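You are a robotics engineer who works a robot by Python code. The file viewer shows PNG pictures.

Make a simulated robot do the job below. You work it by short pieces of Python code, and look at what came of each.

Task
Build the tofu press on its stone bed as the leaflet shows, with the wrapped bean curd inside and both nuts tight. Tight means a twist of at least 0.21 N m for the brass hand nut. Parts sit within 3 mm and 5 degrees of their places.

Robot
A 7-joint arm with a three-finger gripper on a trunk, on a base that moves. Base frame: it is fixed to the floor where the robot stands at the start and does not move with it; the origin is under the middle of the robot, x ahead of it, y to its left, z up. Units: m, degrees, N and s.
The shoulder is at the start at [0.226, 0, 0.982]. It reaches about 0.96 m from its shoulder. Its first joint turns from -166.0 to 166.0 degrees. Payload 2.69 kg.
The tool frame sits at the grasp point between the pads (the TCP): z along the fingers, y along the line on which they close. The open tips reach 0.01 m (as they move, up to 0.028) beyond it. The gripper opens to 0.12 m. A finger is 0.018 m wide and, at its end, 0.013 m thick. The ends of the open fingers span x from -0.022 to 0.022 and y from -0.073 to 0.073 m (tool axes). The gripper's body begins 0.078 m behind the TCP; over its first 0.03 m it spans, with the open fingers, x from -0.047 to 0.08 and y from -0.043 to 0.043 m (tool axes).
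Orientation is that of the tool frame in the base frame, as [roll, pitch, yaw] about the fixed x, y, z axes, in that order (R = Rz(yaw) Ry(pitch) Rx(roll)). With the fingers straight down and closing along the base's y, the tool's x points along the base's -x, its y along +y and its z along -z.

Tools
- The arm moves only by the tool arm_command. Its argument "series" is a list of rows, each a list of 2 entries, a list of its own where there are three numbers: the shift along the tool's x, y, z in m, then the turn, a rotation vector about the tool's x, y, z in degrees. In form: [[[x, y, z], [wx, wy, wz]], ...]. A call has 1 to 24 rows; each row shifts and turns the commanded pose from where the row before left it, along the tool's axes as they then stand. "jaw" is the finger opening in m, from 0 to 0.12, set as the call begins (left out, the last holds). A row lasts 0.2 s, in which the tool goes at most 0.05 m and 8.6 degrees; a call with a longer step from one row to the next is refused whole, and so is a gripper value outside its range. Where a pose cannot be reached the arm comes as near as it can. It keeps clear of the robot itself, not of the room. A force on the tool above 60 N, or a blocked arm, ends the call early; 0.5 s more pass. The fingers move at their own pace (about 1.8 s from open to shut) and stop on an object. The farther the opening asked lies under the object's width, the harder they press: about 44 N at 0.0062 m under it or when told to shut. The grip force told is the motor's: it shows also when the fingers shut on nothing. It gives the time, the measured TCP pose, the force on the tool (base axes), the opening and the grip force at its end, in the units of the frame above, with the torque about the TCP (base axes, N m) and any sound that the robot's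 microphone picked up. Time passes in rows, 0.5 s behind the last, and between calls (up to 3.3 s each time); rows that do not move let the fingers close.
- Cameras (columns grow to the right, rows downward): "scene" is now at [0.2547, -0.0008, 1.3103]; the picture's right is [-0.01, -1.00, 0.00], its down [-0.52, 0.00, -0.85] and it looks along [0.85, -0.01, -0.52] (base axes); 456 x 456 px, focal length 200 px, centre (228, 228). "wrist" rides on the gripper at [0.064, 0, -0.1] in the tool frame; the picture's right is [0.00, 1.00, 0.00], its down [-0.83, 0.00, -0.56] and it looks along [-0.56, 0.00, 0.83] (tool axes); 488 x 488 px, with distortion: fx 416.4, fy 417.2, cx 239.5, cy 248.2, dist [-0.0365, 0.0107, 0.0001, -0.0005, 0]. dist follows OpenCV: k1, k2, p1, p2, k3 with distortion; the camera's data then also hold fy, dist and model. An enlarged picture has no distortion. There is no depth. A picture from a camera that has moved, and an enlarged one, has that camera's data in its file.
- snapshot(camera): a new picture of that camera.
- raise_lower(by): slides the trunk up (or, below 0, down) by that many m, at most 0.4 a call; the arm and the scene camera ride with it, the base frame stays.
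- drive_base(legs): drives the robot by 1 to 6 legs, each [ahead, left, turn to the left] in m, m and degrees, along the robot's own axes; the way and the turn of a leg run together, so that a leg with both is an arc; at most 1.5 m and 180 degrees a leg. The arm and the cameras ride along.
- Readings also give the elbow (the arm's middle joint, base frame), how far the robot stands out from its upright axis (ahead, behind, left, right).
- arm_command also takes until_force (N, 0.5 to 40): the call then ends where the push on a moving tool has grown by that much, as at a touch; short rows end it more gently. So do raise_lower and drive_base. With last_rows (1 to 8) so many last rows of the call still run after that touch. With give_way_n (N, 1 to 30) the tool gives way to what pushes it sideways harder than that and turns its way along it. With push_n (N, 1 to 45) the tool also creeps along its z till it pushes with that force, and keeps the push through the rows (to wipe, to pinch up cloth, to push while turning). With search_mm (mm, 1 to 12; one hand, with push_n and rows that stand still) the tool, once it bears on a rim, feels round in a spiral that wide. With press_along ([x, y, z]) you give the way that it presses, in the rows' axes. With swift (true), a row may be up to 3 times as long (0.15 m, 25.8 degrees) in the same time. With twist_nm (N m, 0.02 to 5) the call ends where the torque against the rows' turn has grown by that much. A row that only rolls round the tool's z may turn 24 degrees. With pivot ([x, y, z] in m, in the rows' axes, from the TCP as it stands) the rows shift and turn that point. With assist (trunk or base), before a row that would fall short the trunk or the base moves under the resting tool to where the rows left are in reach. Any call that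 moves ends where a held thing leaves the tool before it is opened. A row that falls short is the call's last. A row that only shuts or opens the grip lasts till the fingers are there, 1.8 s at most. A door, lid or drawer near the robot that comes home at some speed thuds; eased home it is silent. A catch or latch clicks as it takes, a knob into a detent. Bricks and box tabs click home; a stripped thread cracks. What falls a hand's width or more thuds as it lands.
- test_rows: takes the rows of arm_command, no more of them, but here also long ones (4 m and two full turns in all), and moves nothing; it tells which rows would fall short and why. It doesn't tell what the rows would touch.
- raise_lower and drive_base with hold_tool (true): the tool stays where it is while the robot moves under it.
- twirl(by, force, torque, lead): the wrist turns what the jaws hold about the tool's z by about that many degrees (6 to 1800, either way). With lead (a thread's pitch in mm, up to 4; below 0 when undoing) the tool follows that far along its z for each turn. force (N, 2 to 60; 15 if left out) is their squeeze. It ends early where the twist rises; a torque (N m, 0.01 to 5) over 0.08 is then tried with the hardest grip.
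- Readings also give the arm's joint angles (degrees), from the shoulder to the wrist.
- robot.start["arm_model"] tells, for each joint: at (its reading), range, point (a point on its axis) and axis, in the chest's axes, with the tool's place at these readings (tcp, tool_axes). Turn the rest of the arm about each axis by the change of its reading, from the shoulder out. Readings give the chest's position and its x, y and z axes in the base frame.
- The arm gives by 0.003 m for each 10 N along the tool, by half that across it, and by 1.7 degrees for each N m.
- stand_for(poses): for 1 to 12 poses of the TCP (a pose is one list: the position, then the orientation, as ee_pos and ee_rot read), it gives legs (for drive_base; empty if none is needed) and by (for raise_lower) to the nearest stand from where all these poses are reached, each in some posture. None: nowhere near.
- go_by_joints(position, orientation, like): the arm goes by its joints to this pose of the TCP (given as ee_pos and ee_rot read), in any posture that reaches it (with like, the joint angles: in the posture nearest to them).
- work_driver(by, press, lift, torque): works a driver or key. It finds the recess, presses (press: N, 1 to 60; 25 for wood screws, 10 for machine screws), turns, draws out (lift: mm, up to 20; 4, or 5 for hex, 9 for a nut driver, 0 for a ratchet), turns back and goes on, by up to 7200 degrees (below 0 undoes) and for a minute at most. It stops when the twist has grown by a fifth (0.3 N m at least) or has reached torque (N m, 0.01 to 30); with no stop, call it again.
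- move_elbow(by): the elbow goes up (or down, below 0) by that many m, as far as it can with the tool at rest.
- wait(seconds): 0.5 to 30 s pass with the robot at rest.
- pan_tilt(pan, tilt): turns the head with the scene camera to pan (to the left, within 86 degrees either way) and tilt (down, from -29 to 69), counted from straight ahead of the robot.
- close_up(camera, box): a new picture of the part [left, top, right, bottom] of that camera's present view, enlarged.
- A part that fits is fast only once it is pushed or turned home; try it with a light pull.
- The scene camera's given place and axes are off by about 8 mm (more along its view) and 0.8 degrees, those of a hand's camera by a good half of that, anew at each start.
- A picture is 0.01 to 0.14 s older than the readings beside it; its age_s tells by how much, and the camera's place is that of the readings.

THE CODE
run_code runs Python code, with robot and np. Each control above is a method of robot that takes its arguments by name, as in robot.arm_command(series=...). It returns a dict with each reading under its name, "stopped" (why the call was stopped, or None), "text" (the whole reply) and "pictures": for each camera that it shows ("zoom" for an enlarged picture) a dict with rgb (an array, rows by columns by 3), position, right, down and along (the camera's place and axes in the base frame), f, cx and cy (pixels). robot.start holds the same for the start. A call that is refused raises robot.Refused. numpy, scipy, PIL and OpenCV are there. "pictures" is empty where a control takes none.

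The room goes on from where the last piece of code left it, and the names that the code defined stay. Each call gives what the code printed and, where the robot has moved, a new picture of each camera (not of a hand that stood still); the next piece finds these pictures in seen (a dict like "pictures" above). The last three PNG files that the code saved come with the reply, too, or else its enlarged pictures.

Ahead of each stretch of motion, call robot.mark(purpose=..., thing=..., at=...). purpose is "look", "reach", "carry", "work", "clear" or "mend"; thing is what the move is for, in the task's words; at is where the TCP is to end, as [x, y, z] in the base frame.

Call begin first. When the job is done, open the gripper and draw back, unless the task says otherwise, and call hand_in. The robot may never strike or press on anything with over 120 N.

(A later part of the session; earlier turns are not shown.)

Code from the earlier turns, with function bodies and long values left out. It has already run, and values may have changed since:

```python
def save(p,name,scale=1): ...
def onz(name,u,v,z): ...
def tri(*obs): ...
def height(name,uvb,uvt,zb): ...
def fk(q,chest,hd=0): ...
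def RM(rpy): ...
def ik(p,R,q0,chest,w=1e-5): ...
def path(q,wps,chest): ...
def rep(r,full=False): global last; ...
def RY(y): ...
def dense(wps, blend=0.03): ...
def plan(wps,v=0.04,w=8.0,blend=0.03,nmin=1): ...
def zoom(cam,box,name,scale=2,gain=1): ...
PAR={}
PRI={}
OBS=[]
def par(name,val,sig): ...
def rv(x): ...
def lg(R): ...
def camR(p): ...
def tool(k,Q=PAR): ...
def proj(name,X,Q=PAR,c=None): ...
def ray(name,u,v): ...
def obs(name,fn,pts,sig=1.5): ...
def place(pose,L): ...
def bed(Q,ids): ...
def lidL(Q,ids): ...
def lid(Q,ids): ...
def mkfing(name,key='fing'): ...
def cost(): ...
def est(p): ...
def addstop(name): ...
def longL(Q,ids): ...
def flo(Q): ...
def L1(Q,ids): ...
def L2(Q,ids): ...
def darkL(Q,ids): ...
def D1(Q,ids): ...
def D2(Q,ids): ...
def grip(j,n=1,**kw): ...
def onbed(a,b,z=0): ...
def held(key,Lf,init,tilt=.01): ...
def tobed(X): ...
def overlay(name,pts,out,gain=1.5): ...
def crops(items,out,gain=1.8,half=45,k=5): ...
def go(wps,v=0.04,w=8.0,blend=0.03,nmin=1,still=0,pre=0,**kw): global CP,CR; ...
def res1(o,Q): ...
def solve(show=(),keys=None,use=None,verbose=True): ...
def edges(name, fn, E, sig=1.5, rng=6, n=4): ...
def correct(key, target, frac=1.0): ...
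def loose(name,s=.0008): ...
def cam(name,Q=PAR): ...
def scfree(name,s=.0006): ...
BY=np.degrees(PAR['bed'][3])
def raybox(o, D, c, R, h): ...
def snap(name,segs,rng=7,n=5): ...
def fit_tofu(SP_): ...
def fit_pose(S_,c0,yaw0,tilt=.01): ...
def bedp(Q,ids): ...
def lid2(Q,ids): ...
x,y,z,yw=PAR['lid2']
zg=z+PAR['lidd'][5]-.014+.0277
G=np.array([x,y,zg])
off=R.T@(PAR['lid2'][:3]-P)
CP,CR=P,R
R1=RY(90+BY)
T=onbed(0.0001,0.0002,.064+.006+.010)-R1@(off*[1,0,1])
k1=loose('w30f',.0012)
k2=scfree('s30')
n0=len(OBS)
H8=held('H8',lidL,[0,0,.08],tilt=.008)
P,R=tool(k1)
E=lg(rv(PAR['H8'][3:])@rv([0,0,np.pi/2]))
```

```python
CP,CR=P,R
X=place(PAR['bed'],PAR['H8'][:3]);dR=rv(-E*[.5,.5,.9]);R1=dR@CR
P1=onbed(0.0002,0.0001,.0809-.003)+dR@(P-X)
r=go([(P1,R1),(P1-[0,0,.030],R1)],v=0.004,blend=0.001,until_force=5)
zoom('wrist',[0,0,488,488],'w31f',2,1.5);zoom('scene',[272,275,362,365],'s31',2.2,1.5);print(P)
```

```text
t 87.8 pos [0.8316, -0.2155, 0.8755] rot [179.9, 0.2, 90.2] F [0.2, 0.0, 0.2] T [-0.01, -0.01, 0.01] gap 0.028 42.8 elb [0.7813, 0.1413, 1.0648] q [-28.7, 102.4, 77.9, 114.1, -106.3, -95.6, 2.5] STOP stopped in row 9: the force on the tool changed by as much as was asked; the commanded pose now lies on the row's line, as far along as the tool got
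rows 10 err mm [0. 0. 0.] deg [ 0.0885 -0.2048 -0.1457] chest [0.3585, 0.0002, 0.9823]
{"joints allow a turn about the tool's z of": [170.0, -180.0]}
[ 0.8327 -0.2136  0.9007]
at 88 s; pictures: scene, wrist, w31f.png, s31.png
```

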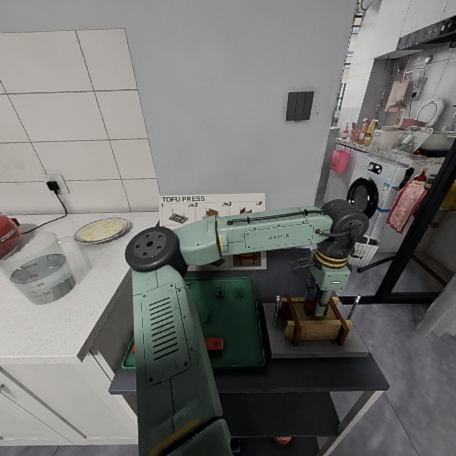

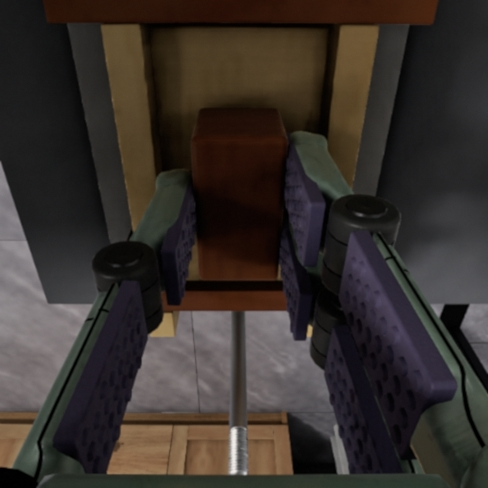

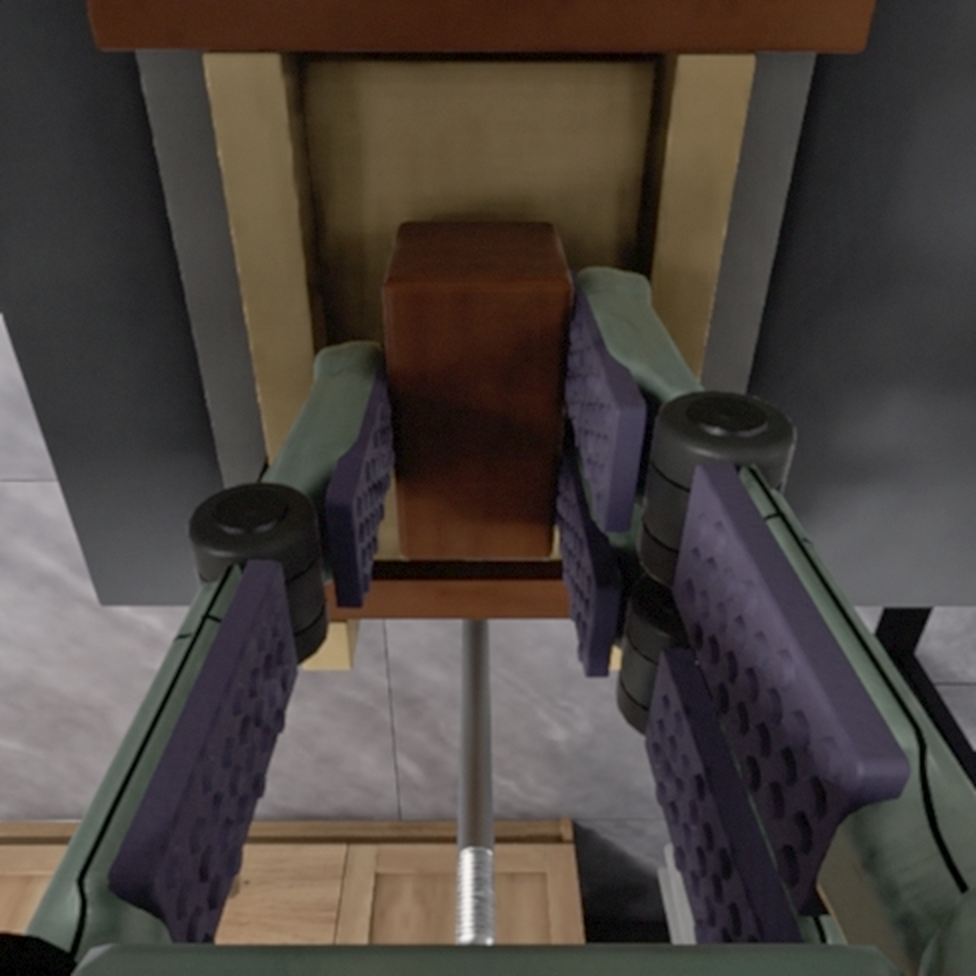

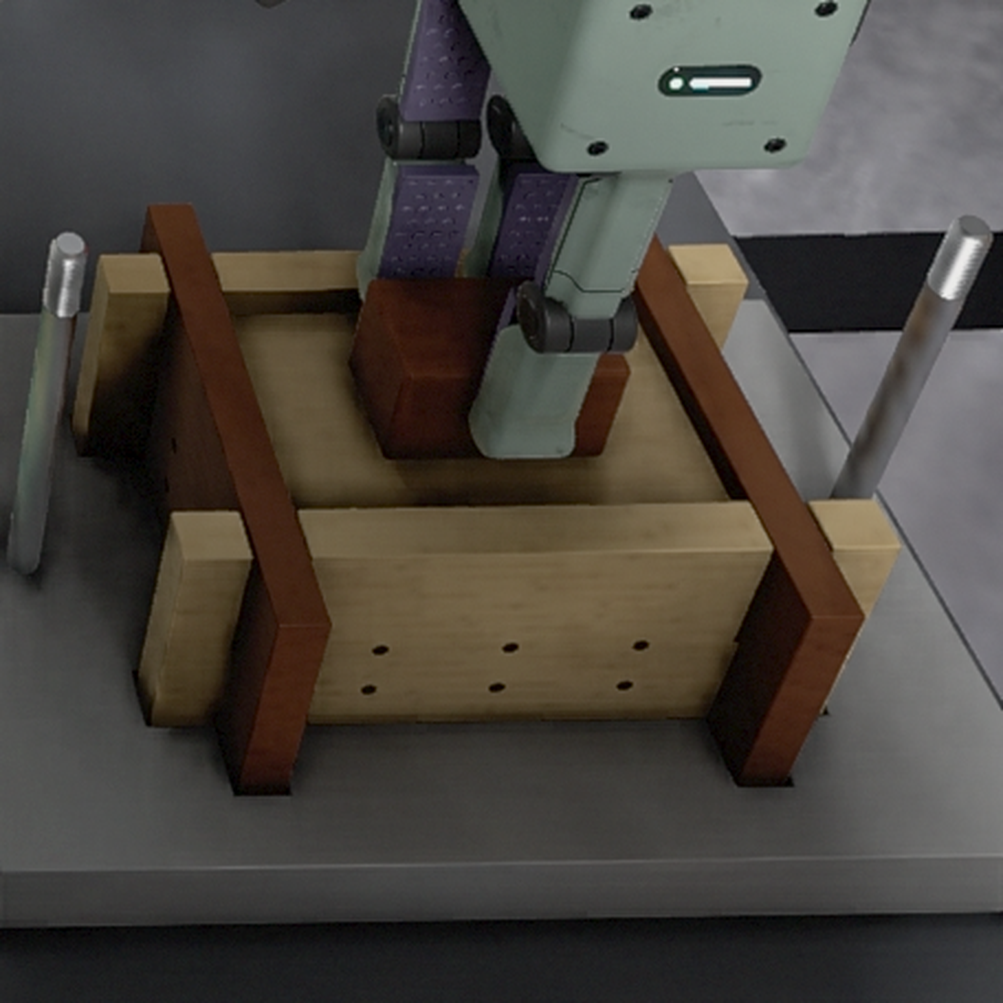

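```python
par('bar',[.787,.152,.769,.012],.03);par('bard',[.016,.117,.014,.102],.004)
def barL(Q,ids):
    w,L,t,hb=Q['bard'];return [{'t':[i*w,j*L,0],'b':[i*w,j*L,-t],'h':[0,j*hb,0]}[k] for k,i,j in ids]
def bar(Q,ids): return place(np.r_[Q['bar'][:2],flo(Q)+Q['bard'][2],Q['bar'][3]],barL(Q,ids))
n0=len(OBS)
obs('s5t',bar,[(('t',1,1),(81,706)),(('t',-1,1),(53,792)),(('t',-1,-1),(723,776)),(('t',1,-1),(724,690)),(('b',-1,1),(61,809)),(('b',-1,-1),(722,794)),(('h',0,1),(110,745)),(('h',0,-1),(676,733))])
obs('w29f',bar,[(('t',-1,-1),(763,260)),(('h',0,-1),(820,348))]);obs('w28f',bar,[(('t',1,-1),(792,197)),(('h',0,-1),(918,116))]);obs('w5f',bar,[(('h',0,-1),(46,591))])
solve(['bar','bard'],keys=['bar','bard'],use=OBS[n0:]);print(flo(PAR))
k1=loose('w31f',.0015);PRI[k1][1][3:]=.002;n0=len(OBS)
obs('w31f',bedp,[((-.0574,.0522,.064),(97,51)),((.0576,.0524,.064),(864,53)),((-.0417,.0514,.064),(203,54)),((.0421,.0514,.064),(755,55)),((-.0297,-.0796,.064),(350,670))])
solve(keys=[k1],use=OBS[n0:]);CP,CR=tool(k1);print(CP,tobed(CP+CR@(off*[1,0,1])))
x,y,_,yw=PAR['bar']
robot.mark(purpose='clear',thing='lid',at=[CP[0],CP[1],0.93])
r=go([([CP[0],CP[1],0.93],CR)],pre=1,jaw=0.04)
zoom('wrist',[0,0,488,488],'w32f',2,1.5)
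robot.mark(purpose='reach',thing='red press bar',at=[x,y,0.785])
R1=RY(90+np.degrees(yw))
r=go([([CP[0]-.005,CP[1]+.04,0.945],CR),([x,y,0.93],R1),([x,y,0.82],R1)],v=0.045,blend=0.05,jaw=0.052)
zoom('wrist',[0,0,488,488],'w33f',2,1.5);zoom('scene',[125,270,235,380],'s33',2.2,1.5)
```

```text
s5t/bar 0.9(1.8@1); w29f/bar 0.3(0.4@1); w28f/bar 0.7(1.1@1); w5f/bar 1.5(2.1@0)
bar [0.7822 0.1515 0.769  0.0193] 
   +- [0.0002 0.0002 0.03   0.0013]
bard [0.015  0.1184 0.0125 0.1023] 
   +- [0.0001 0.0002 0.0004 0.0002]
0.7547055583319484
w31f/bedp 1.3(2.2@3)
[ 0.8321 -0.2145  0.8761] [-0.0001 -0.0002  0.0565]
t 89.2 pos [0.8326, -0.215, 0.9308] rot [-180.0, 0.2, 90.0] F [-0.2, 0.1, 0.0] T [-0.03, 0.0, 0.02] gap 0.0401 0.0 elb [0.7775, 0.1344, 1.0889] q [-28.4, 106.0, 72.7, 110.4, -111.4, -99.8, 3.6]  
rows 4 err mm [ 0.5415 -0.4654  0.8   ] deg [-0.0438 -0.0356 -0.3627] chest [0.3585, 0.0002, 0.982]
{"joints allow a turn about the tool's z of": [170.0, -180.0]}
t 92.1 pos [0.7857, 0.1496, 0.8199] rot [179.9, 0.0, 90.7] F [0.7, -0.2, 0.5] T [0.02, -0.02, 0.04] gap 0.0519 0.0 elb [0.4917, 0.3578, 1.0363] q [-90.6, 97.9, 81.0, 130.4, -101.9, -91.6, 48.9]  
rows 12 err mm [ 3.4803 -1.8676 -0.1   ] deg [ 0.0016 -0.1    -0.4034] chest [0.3585, 0.0001, 0.9822]
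{"joints allow a turn about the tool's z of": [120.0, -140.0]}
at 92 s; pictures: scene, wrist, w32f.png, w33f.png, s33.png
```

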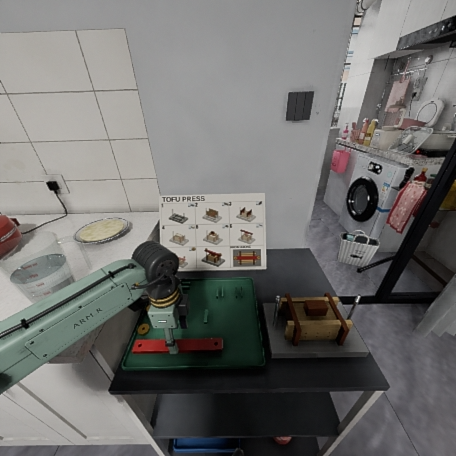

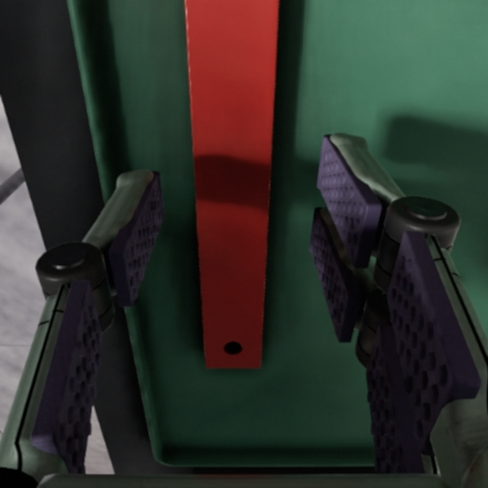

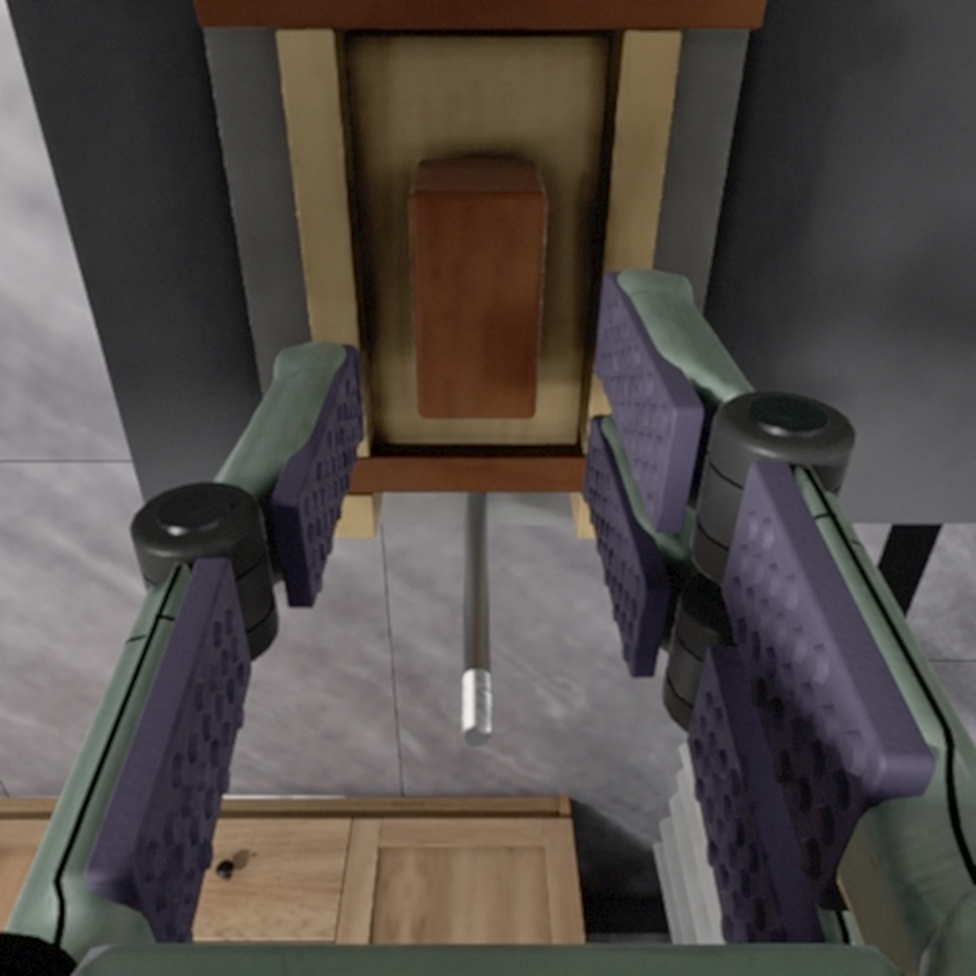

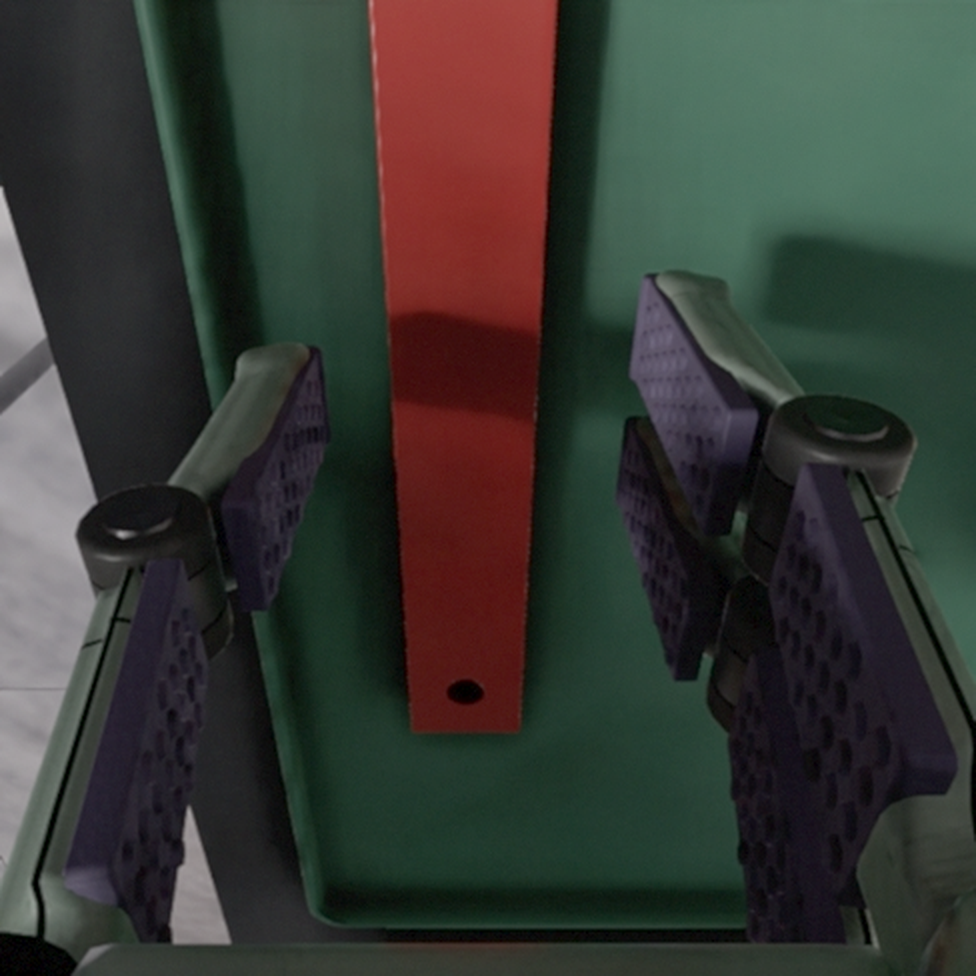

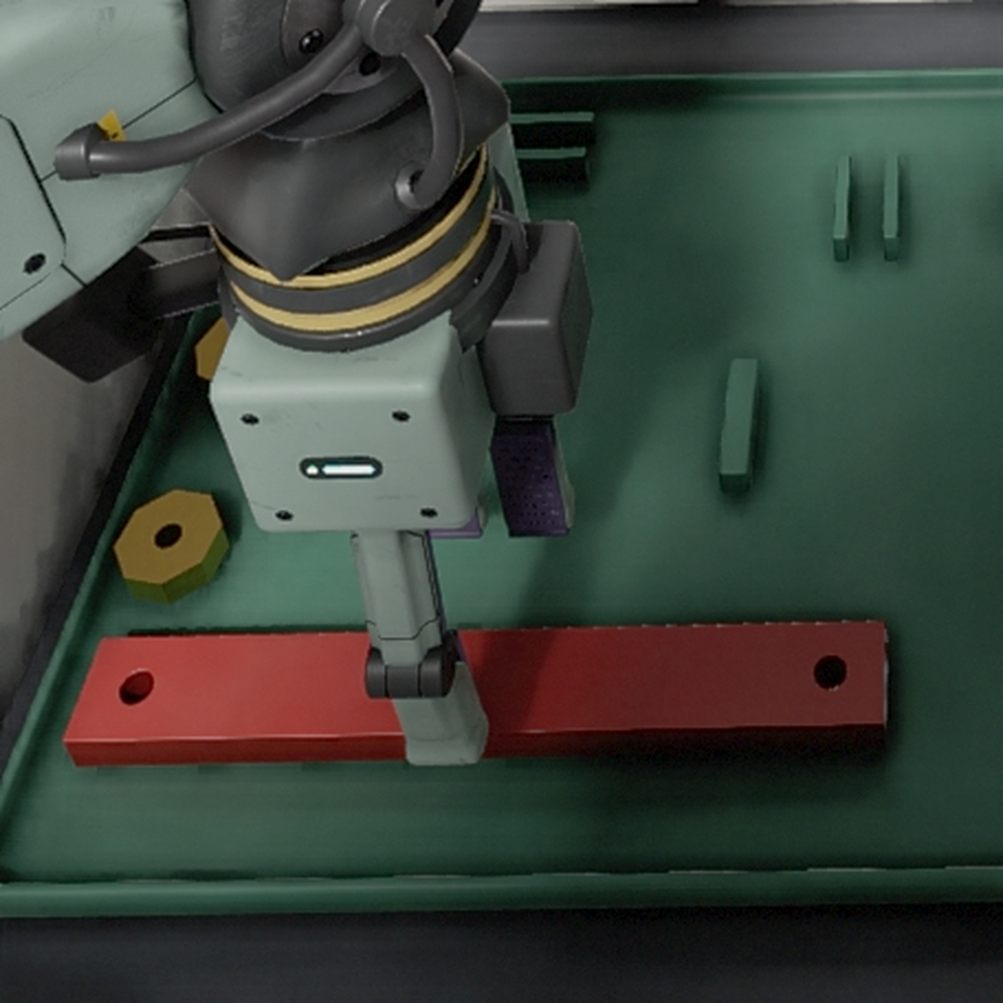

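```python
k1=loose('w33f',.0012);PRI[k1][1][3:]=.002;n0=len(OBS)
obs('w33f',bar,[(('t',-1,-1),(411,734)),(('t',1,-1),(521,735)),(('h',0,-1),(465,692))])
solve(keys=[k1],use=OBS[n0:])
edges('w33f',bar,[(('t',-1,1),('t',-1,-1),(369,10),(409,700)),(('t',1,1),('t',1,-1),(558,10),(523,700))],rng=7)
solve(['bar','bard'],keys=[k1,'bar','bard'],use=[o for o in OBS if 'bar' in o[1].__name__]);P,R=tool(k1);print(P-CP,np.degrees(lg(R@CR.T)))
CP,CR=P,R
x,y,_,yw=PAR['bar'];R1=RY(90+np.degrees(yw));zt=flo(PAR)+PAR['bard'][2]
r=go([([x,y,zt-.0088+.0277],R1)],v=0.015,jaw=0.044)
zoom('wrist',[0,0,488,488],'w34f',2,1.5);zoom('scene',[135,290,211,366],'s34',2.2,1.5)
```

```text
w33f/bar 0.8(1.1@2)
  edge ('t', -1, 1) ('t', -1, -1) [1.25, 1.5, 1.0, 0.75]
  edge ('t', 1, 1) ('t', 1, -1) [1.5, 0.5, 0.0, -0.5]
s5t/bar 0.9(1.9@1); w29f/bar 0.2(0.3@1); w28f/bar 0.8(1.1@1); w5f/bar 1.4(2.0@0); w33f/bar 0.7(1.0@2); w33f/e_bar 0.3(0.5@2)
bar [0.7822 0.1514 0.769  0.0196] 
   +- [0.0002 0.0002 0.03   0.0012]
bard [0.0151 0.1184 0.0126 0.1022] 
   +- [0.0001 0.0002 0.0003 0.0002]
[ 0.0024 -0.0008 -0.0017] [ 0.0053 -0.0691 -0.2521]
t 93.1 pos [0.7823, 0.1522, 0.7883] rot [179.9, 0.1, 91.1] F [0.2, -0.3, 0.2] T [0.01, -0.02, 0.01] gap 0.044 0.1 elb [0.4842, 0.3562, 1.0203] q [-91.2, 95.4, 85.1, 131.7, -97.3, -89.9, 48.4]  
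rows 4 err mm [0.1197 0.7772 2.1337] deg [-0.098  -0.1019 -0.0206] chest [0.3585, 0.0002, 0.9822]
{"joints allow a turn about the tool's z of": [120.0, -210.0]}
at 93 s; pictures: scene, wrist, w34f.png, s34.png
```

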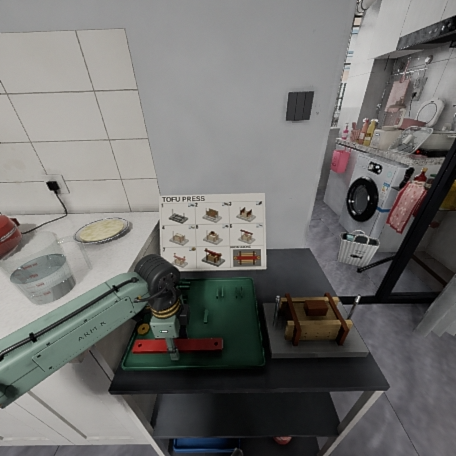

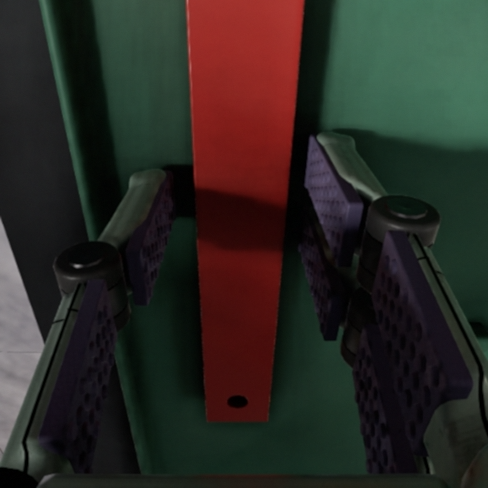

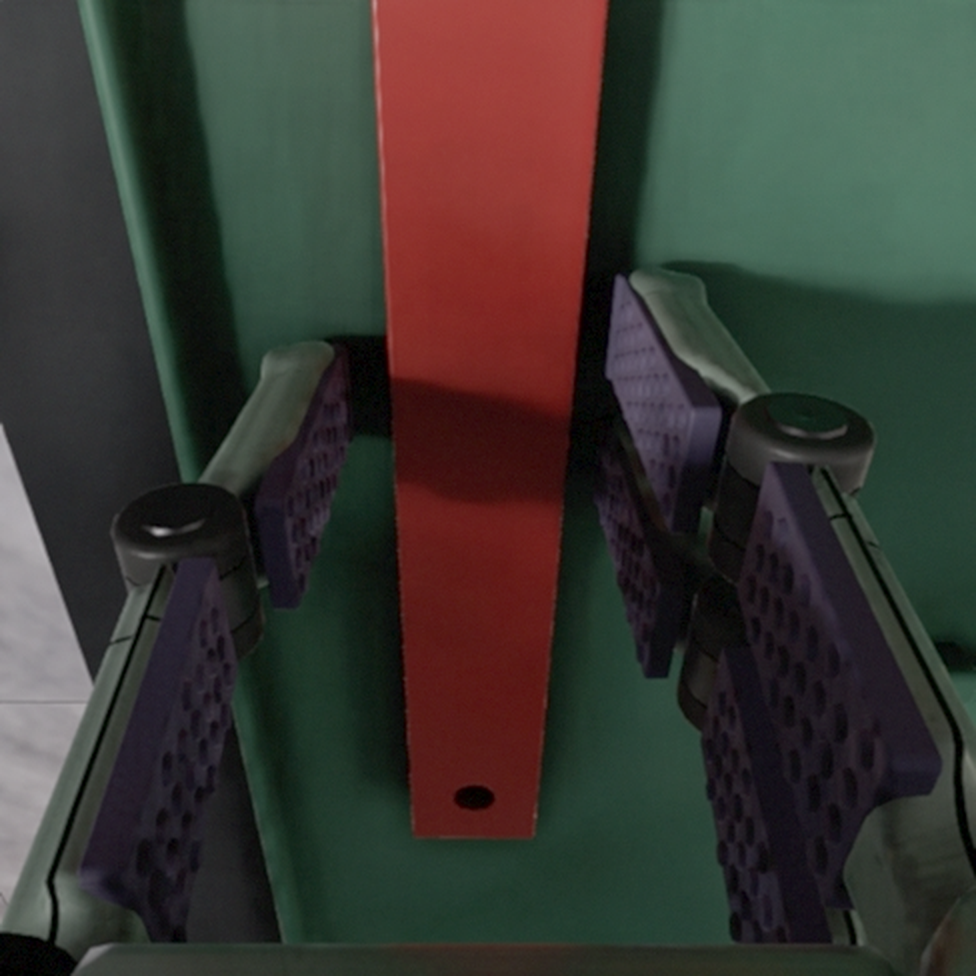

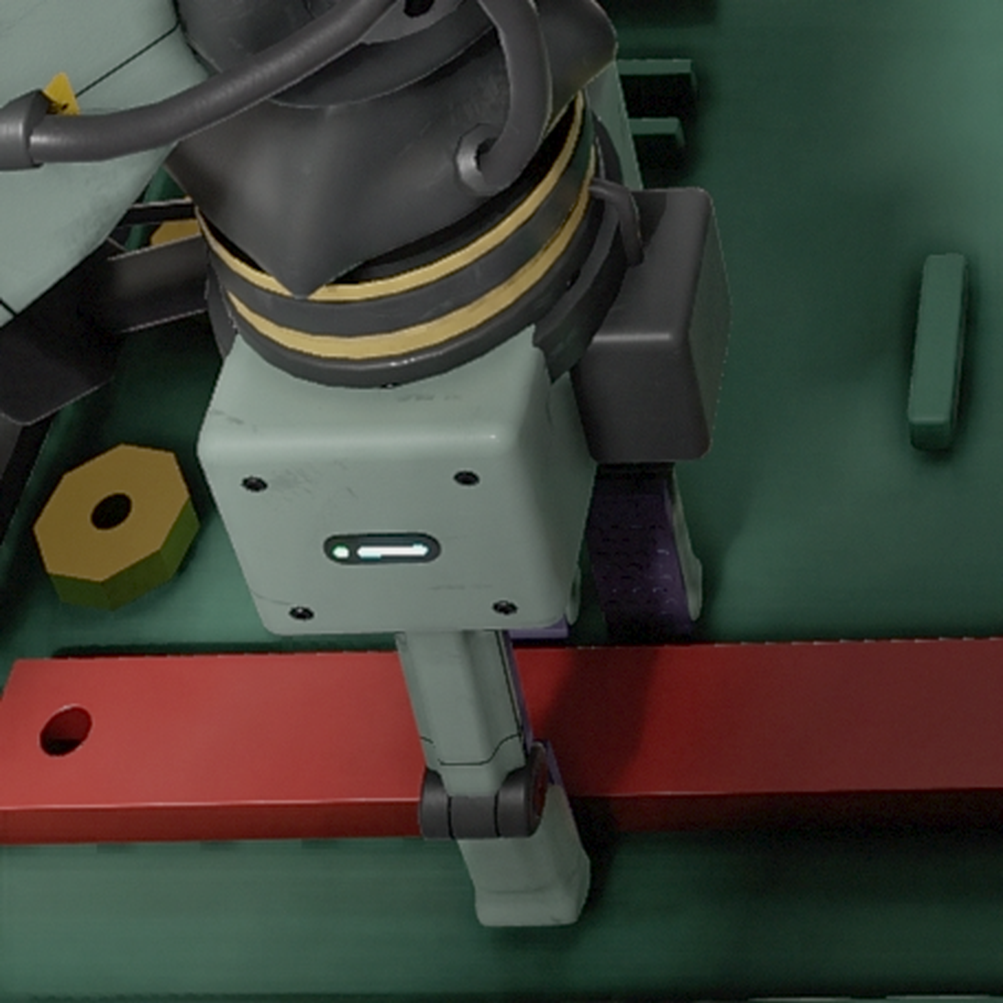

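```python
k1=loose('w34f',.0012);PRI[k1][1][3:]=.002;n0=len(OBS)
obs('w34f',bar,[(('t',-1,-1),(413,838)),(('t',1,-1),(535,840)),(('h',0,-1),(474,798))])
solve(keys=[k1],use=OBS[n0:])
edges('w34f',bar,[(('t',-1,1),('t',-1,-1),(372,10),(411,800)),(('t',1,1),('t',1,-1),(608,10),(538,800))],rng=9)
solve(keys=[k1],use=OBS[n0:]);P,R=tool(k1);print(P-CP,np.degrees(lg(R@CR.T)))
CP,CR=P,R
C=bar(PAR,[('t',0,0)])[0];off=R.T@(C-P);print(off)
G=np.array([C[0],C[1],C[2]-.009+.0277]);G[:2]=.8*G[:2]+.2*P[:2]
r=go([(G,RY(90+np.degrees(yw)))],jaw=0.0,still=3)
off=CR.T@(C-CP)
R1=RY(90+BY)
T=onbed(0,0,.1192+.007+.0135)-R1@(off*[1,0,1]);print(T)
robot.mark(purpose='carry',thing='red press bar',at=(T-[0,0,.04]).tolist())
r=go([([CP[0],CP[1],0.87],CR),([CP[0]+.008,CP[1]-.06,0.958],R1),([T[0],T[1],0.958],R1),(T,R1)],v=0.04,blend=0.03)
zoom('wrist',[0,0,488,488],'w35f',2,1.5);zoom('scene',[262,255,382,375],'s35',2.2,1.5)
```

```text
w34f/bar 0.4(0.7@1)
  edge ('t', -1, 1) ('t', -1, -1) [-3.5, -1.5, -0.5, 0.0]
  edge ('t', 1, 1) ('t', 1, -1) [-1.25, -0.25, -0.75, -0.5]
w34f/bar 0.4(0.7@1); w34f/e_bar 0.4(1.0@0)
[-0.0008  0.0013  0.001 ] [-0.0202 -0.0335  0.1447]
[-0.0013  0.0008  0.0199]
t 94.0 pos [0.7849, 0.1513, 0.7864] rot [179.9, 0.0, 91.1] F [0.7, -0.1, -0.1] T [0.0, 0.0, -0.01] gap 0.03 32.9 elb [0.4873, 0.3601, 1.0172] q [-90.9, 95.4, 85.3, 131.6, -97.1, -89.8, 48.2]  
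rows 4 err mm [ 2.8787 -0.3811  0.4337] deg [ 0.0019 -0.1    -0.0207] chest [0.3586, 0.0002, 0.9822]
{'mean force': [-0.11, -0.06, 0.35], "joints allow a turn about the tool's z of": [120.0, -220.0]}
[ 0.8321 -0.2144  0.9324]
t 97.5 pos [0.8333, -0.2165, 0.9336] rot [-179.8, 0.1, 90.6] F [0.4, 0.3, -0.9] T [-0.01, 0.0, 0.01] gap 0.03 44.1 elb [0.7697, 0.1342, 1.1179] q [-29.1, 110.4, 75.2, 109.6, -114.5, -96.3, 5.0]  
rows 15 err mm [ 1.1768 -2.1375  1.2114] deg [-0.1022  0.1989 -0.0673] chest [0.3585, 0.0001, 0.9822]
{"joints allow a turn about the tool's z of": [170.0, -180.0]}
at 97 s; pictures: scene, wrist, w35f.png, s35.png
```

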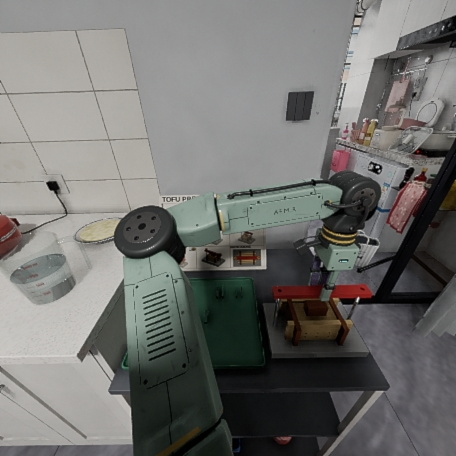

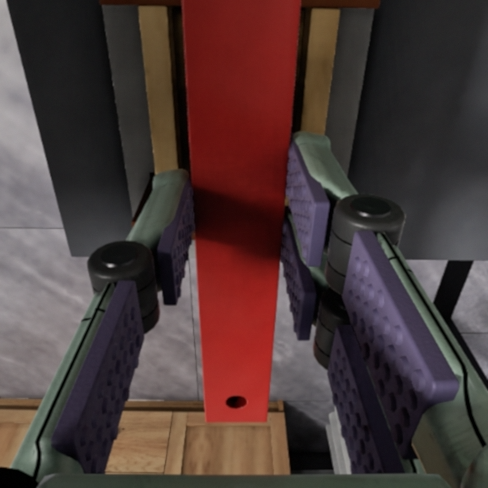

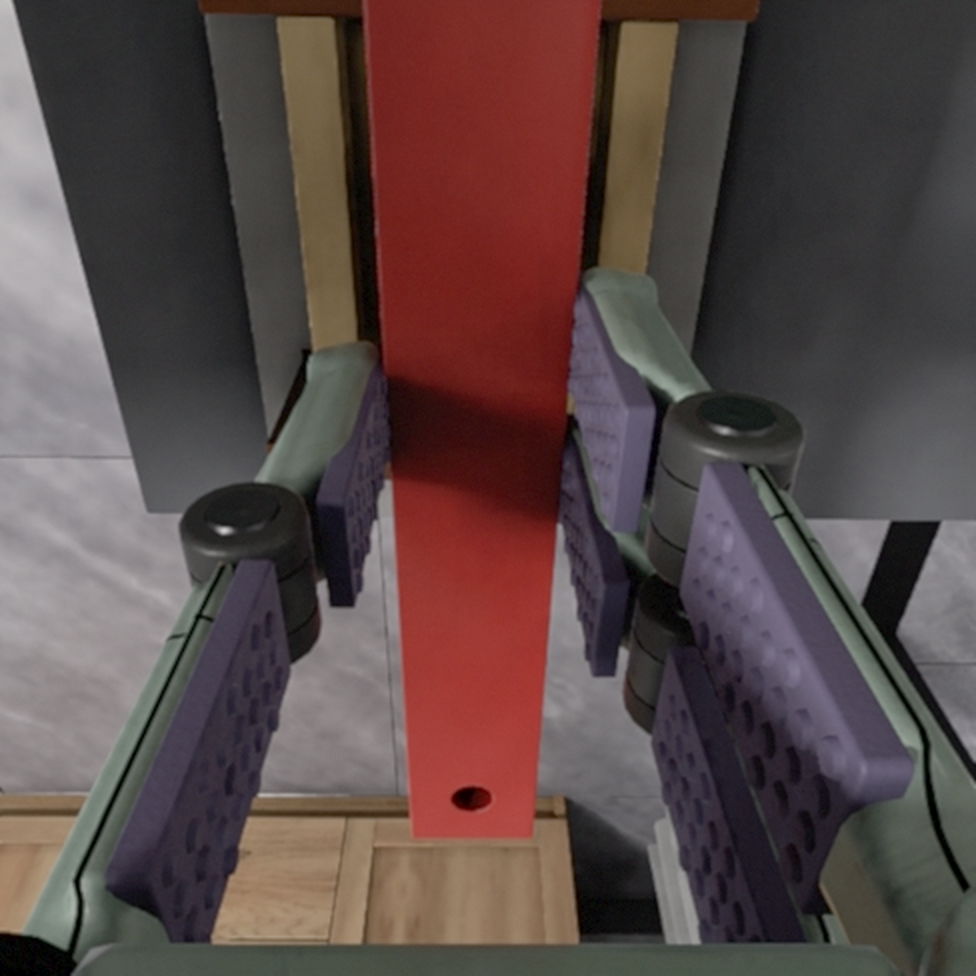

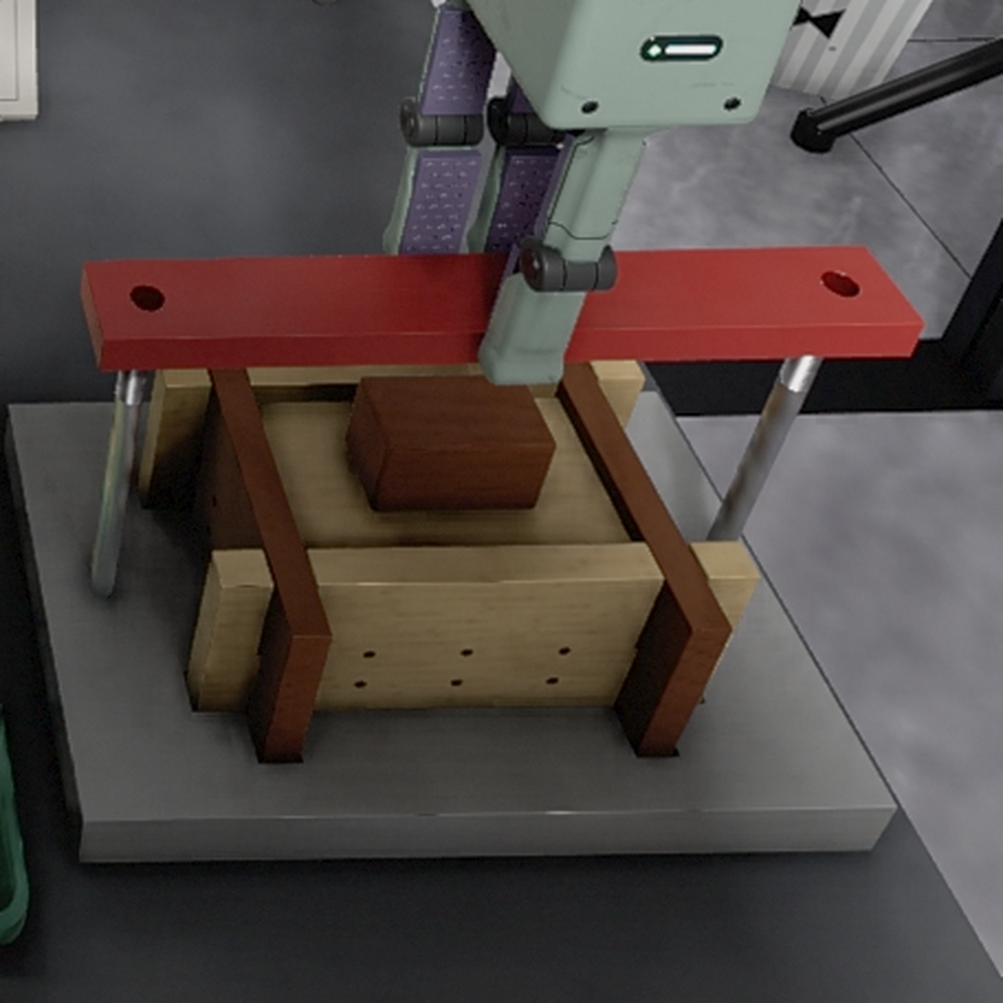

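```python
k1=loose('w35f',.0012);PRI[k1][1][3:]=.002;k2=scfree('s35');n0=len(OBS)
obs('w35f',bedp,[((-.0574,.0522,.064),(203,13)),((.0576,.0524,.064),(756,21)),((-.0417,.0514,.064),(276,16)),((.0421,.0514,.064),(679,23)),((-.0297,.0514,.064),(334,17)),((.0301,.0514,.064),(620,22)),((-.0587,-.0515,0),(302,348))])
obs('s35',bed,[(('c',-1,1),(82,823)),(('c',-1,-1),(897,806)),(('c',1,1),(8,404)),(('c',1,-1),(657,391)),(('s',-1,1,1),(259,763)),(('s',-1,1,-1),(303,762)),(('s',-1,-1,-1),(636,756)),(('s',-1,-1,1),(681,755))])
H9=held('H9',barL,[0,0,.14],tilt=.006)
obs('w35f',H9,[(('t',-1,-1),(412,838)),(('t',1,-1),(533,839)),(('h',0,-1),(472,798))])
obs('s35',H9,[(('t',1,1),(85,262)),(('t',1,-1),(864,247)),(('t',-1,1),(104,341)),(('t',-1,-1),(924,323)),(('b',-1,1),(100,371)),(('b',-1,-1),(910,356)),(('h',0,1),(147,298)),(('h',0,-1),(840,283))])
solve(keys=[k1,k2,'H9'],use=OBS[n0:])
edges('w35f',H9,[(('t',-1,1),('t',-1,-1),(365,40),(381,320)),(('t',1,1),('t',1,-1),(598,40),(581,260)),(('t',-1,1),('t',-1,-1),(394,520),(409,780)),(('t',1,1),('t',1,-1),(555,560),(538,780))],rng=4,n=2)
solve(['H9','bard',k2],keys=[k1,k2,'H9','bard','bar'],use=OBS[n0:]+[o for o in OBS[:n0] if 'bar' in o[1].__name__])
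P,R=tool(k1);print(P-CP,np.degrees(lg(R@CR.T)))
print(tobed(H9(PAR,[('h',0,1),('h',0,-1)])))
```

```text
w35f/bedp 0.9(1.8@0); s35/bed 0.9(1.9@7); w35f/H9 0.3(0.7@2); s35/H9 0.9(1.7@3)
  edge ('t', -1, 1) ('t', -1, -1) [-4.0, -3.25]
  edge ('t', 1, 1) ('t', 1, -1) [-3.0, -2.5]
  edge ('t', -1, 1) ('t', -1, -1) [-2.5, -1.75]
  edge ('t', 1, 1) ('t', 1, -1) [0.5, 1.0]
w35f/bedp 0.9(1.8@0); s35/bed 0.9(1.9@7); w35f/H9 0.4(0.7@2); s35/H9 0.8(1.4@3); w35f/e_H9 0.5(0.7@3); s5t/bar 0.9(2.0@0); w29f/bar 0.2(0.3@0); w28f/bar 0.8(1.1@1); w5f/bar 1.4(2.0@0); w33f/bar 0.8(1.3@2); w33f/e_bar 0.3(0.5@3); w34f/bar 0.5(0.6@1); w34f/e_bar 0.4(0.8@0)
H9 [ 0.0008 -0.0015  0.1403  0.0044  0.0007  0.0042] 
   +- [0.0002 0.0003 0.0004 0.0024 0.0055 0.0017]
bard [0.0151 0.1182 0.0127 0.1021] 
   +- [0.0001 0.0002 0.0001 0.0002]
sc45 [-0.  0.  0.] 
   +- [0.0003 0.0002 0.0004]
[ 0.0008 -0.0012  0.0007] [-0.0539  0.2014  0.185 ]
[[ 0.0004  0.1006  0.1408]
 [ 0.0012 -0.1036  0.1399]]
at 97 s; pictures: none, as the robot has not moved
```

```python
CP,CR=P,R
P1,R1=correct('H9',[0.0001,-.0001,.137],frac=.85);print(P1-CP)
r=go([(P1,R1),(P1-[0,0,.041],R1)],v=0.004,blend=0.001,until_force=5)
zoom('wrist',[0,0,488,488],'w36f',2,1.5);zoom('scene',[266,265,376,375],'s36',2.2,1.5);print(P)
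```

```text
[-0.0007  0.0015 -0.0033]
t 99.6 pos [0.8318, -0.2135, 0.9139] rot [-180.0, 0.7, 90.4] F [0.3, 0.5, -0.6] T [-0.01, 0.01, 0.03] gap 0.03 43.5 elb [0.7695, 0.1427, 1.1087] q [-30.2, 109.0, 76.5, 112.1, -112.8, -93.9, 4.8] STOP stopped in row 8: the force on the tool changed by as much as was asked; the commanded pose now lies on the row's line, as far along as the tool got
rows 13 err mm [0. 0. 0.] deg [-0.431  -0.1713 -0.247 ] chest [0.3587, 0.0001, 0.982]
{"joints allow a turn about the tool's z of": [170.0, -180.0]}
[ 0.833  -0.2156  0.9331]
at 100 s; pictures: scene, wrist, w36f.png, s36.png
```

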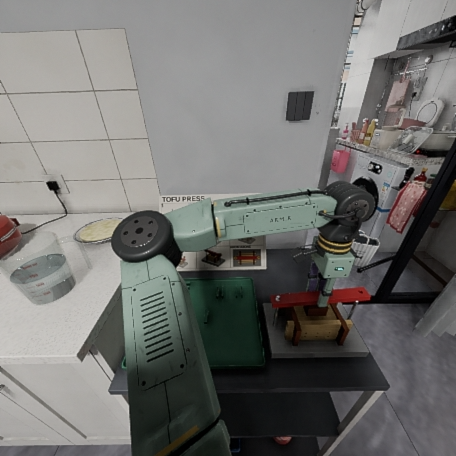

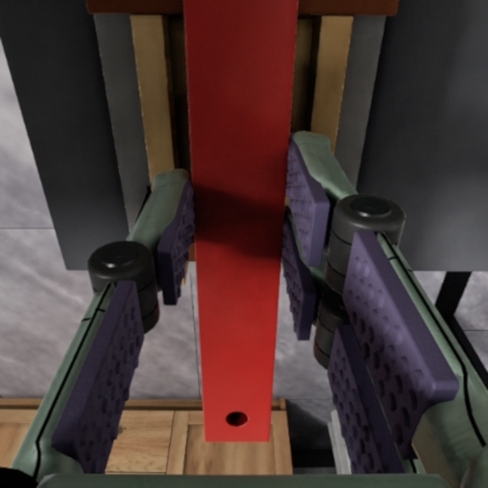

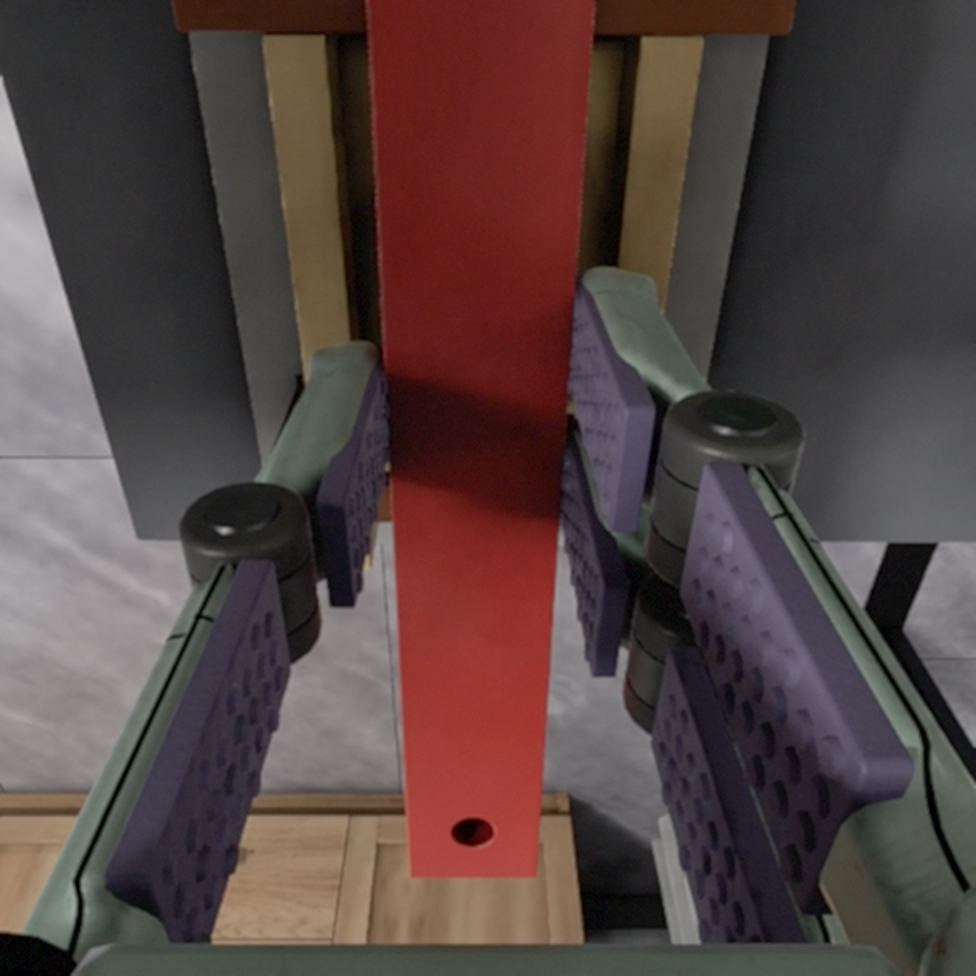

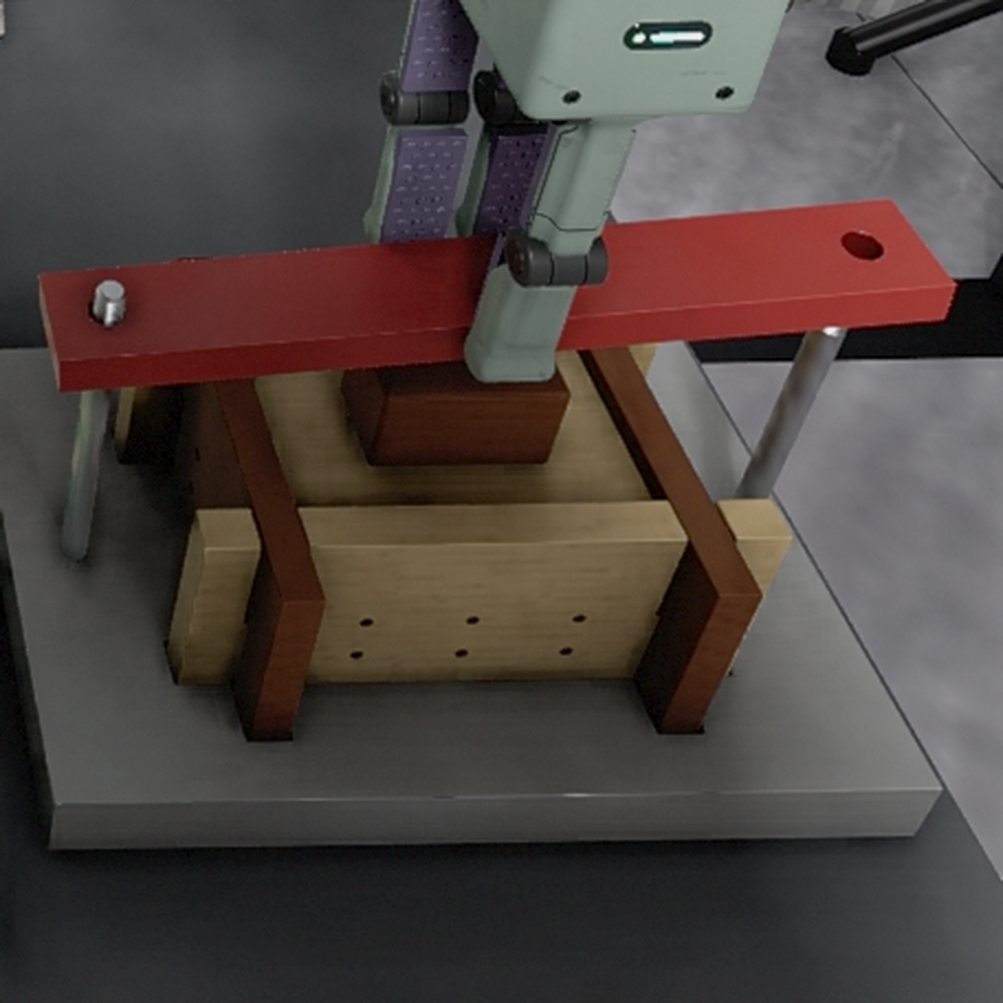

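```python
k1=loose('w36f',.0015);PRI[k1][1][3:]=.003;k2=scfree('s36');n0=len(OBS)
obs('w36f',bedp,[((-.0574,.0522,.064),(178,30)),((.0576,.0524,.064),(790,35)),((-.0417,.0514,.064),(262,34)),((.0421,.0514,.064),(704,37)),((-.0297,.0514,.064),(324,35)),((.0301,.0514,.064),(641,37)),((-.0587,-.0515,0),(298,375))])
obs('s36',bed,[(('c',-1,1),(54,805)),(('c',-1,-1),(942,790)),(('s',-1,1,1),(247,742)),(('s',-1,1,-1),(294,741)),(('s',-1,-1,-1),(659,734)),(('s',-1,-1,1),(706,733))])
H10=held('H10',barL,[0,0,.121],tilt=.006);PRI['H10'][1][3]=.2;PAR['H10'][3]=-.1
obs('w36f',H10,[(('t',-1,-1),(410,878)),(('t',1,-1),(537,878)),(('h',0,-1),(473,832))])
obs('s36',H10,[(('t',1,1),(39,274)),(('t',1,-1),(890,199)),(('t',-1,1),(60,362)),(('t',-1,-1),(955,284)),(('b',-1,1),(59,392)),(('b',-1,-1),(947,319)),(('h',0,-1),(862,245))])
solve(keys=[k1,k2,'H10'],use=OBS[n0:])
edges('w36f',H10,[(('t',-1,1),('t',-1,-1),(368,60),(381,320)),(('t',1,1),('t',1,-1),(592,60),(579,260)),(('t',-1,1),('t',-1,-1),(395,560),(407,780)),(('t',1,1),('t',1,-1),(557,560),(543,780))],rng=4,n=2)
solve(['H10',k2],keys=[k1,k2,'H10'],use=OBS[n0:])
P,R=tool(k1);print(P,np.degrees(lg(R@CR.T)))
def barpt(key,L): return np.array(L)@rv(PAR[key][3:]).T+PAR[key][:3]
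print(barpt('H10',[[0,.1021,0],[0,.1021,-.013],[0,-.1021,0],[0,-.1021,-.013]]))
zoom('scene',[262,270,338,346],'s36a',2.2,1.5);zoom('scene',[315,265,391,341],'s36b',2.2,1.5);zoom('wrist',[196,370,278,452],'w36z',2,1.8)
```

```text
w36f/bedp 0.7(1.6@1); s36/bed 0.7(1.1@5); w36f/H10 0.2(0.4@2); s36/H10 0.7(1.4@3)
  edge ('t', -1, 1) ('t', -1, -1) [-4.0, -4.0]
  edge ('t', 1, 1) ('t', 1, -1) [-4.0, -4.0]
  edge ('t', -1, 1) ('t', -1, -1) [-3.5, -2.25]
  edge ('t', 1, 1) ('t', 1, -1) [-0.5, 0.25]
w36f/bedp 0.7(1.5@1); s36/bed 0.7(1.2@5); w36f/H10 0.3(0.7@2); s36/H10 0.7(1.3@3); w36f/e_H10 0.6(1.1@2)
H10 [-0.0007  0.0013  0.1216 -0.0976  0.0022  0.0028] 
   +- [0.0002 0.0003 0.0004 0.0027 0.0055 0.0017]
sc46 [ 0.0003  0.     -0.0002] 
   +- [0.0002 0.0002 0.0004]
[ 0.8316 -0.2134  0.9139] [-0.4246  0.0368 -0.1129]
[[-0.001   0.1029  0.1116]
 [-0.001   0.1017  0.0987]
 [-0.0004 -0.1003  0.1315]
 [-0.0004 -0.1015  0.1186]]
at 100 s; pictures: s36a.png, s36b.png, w36z.png
```

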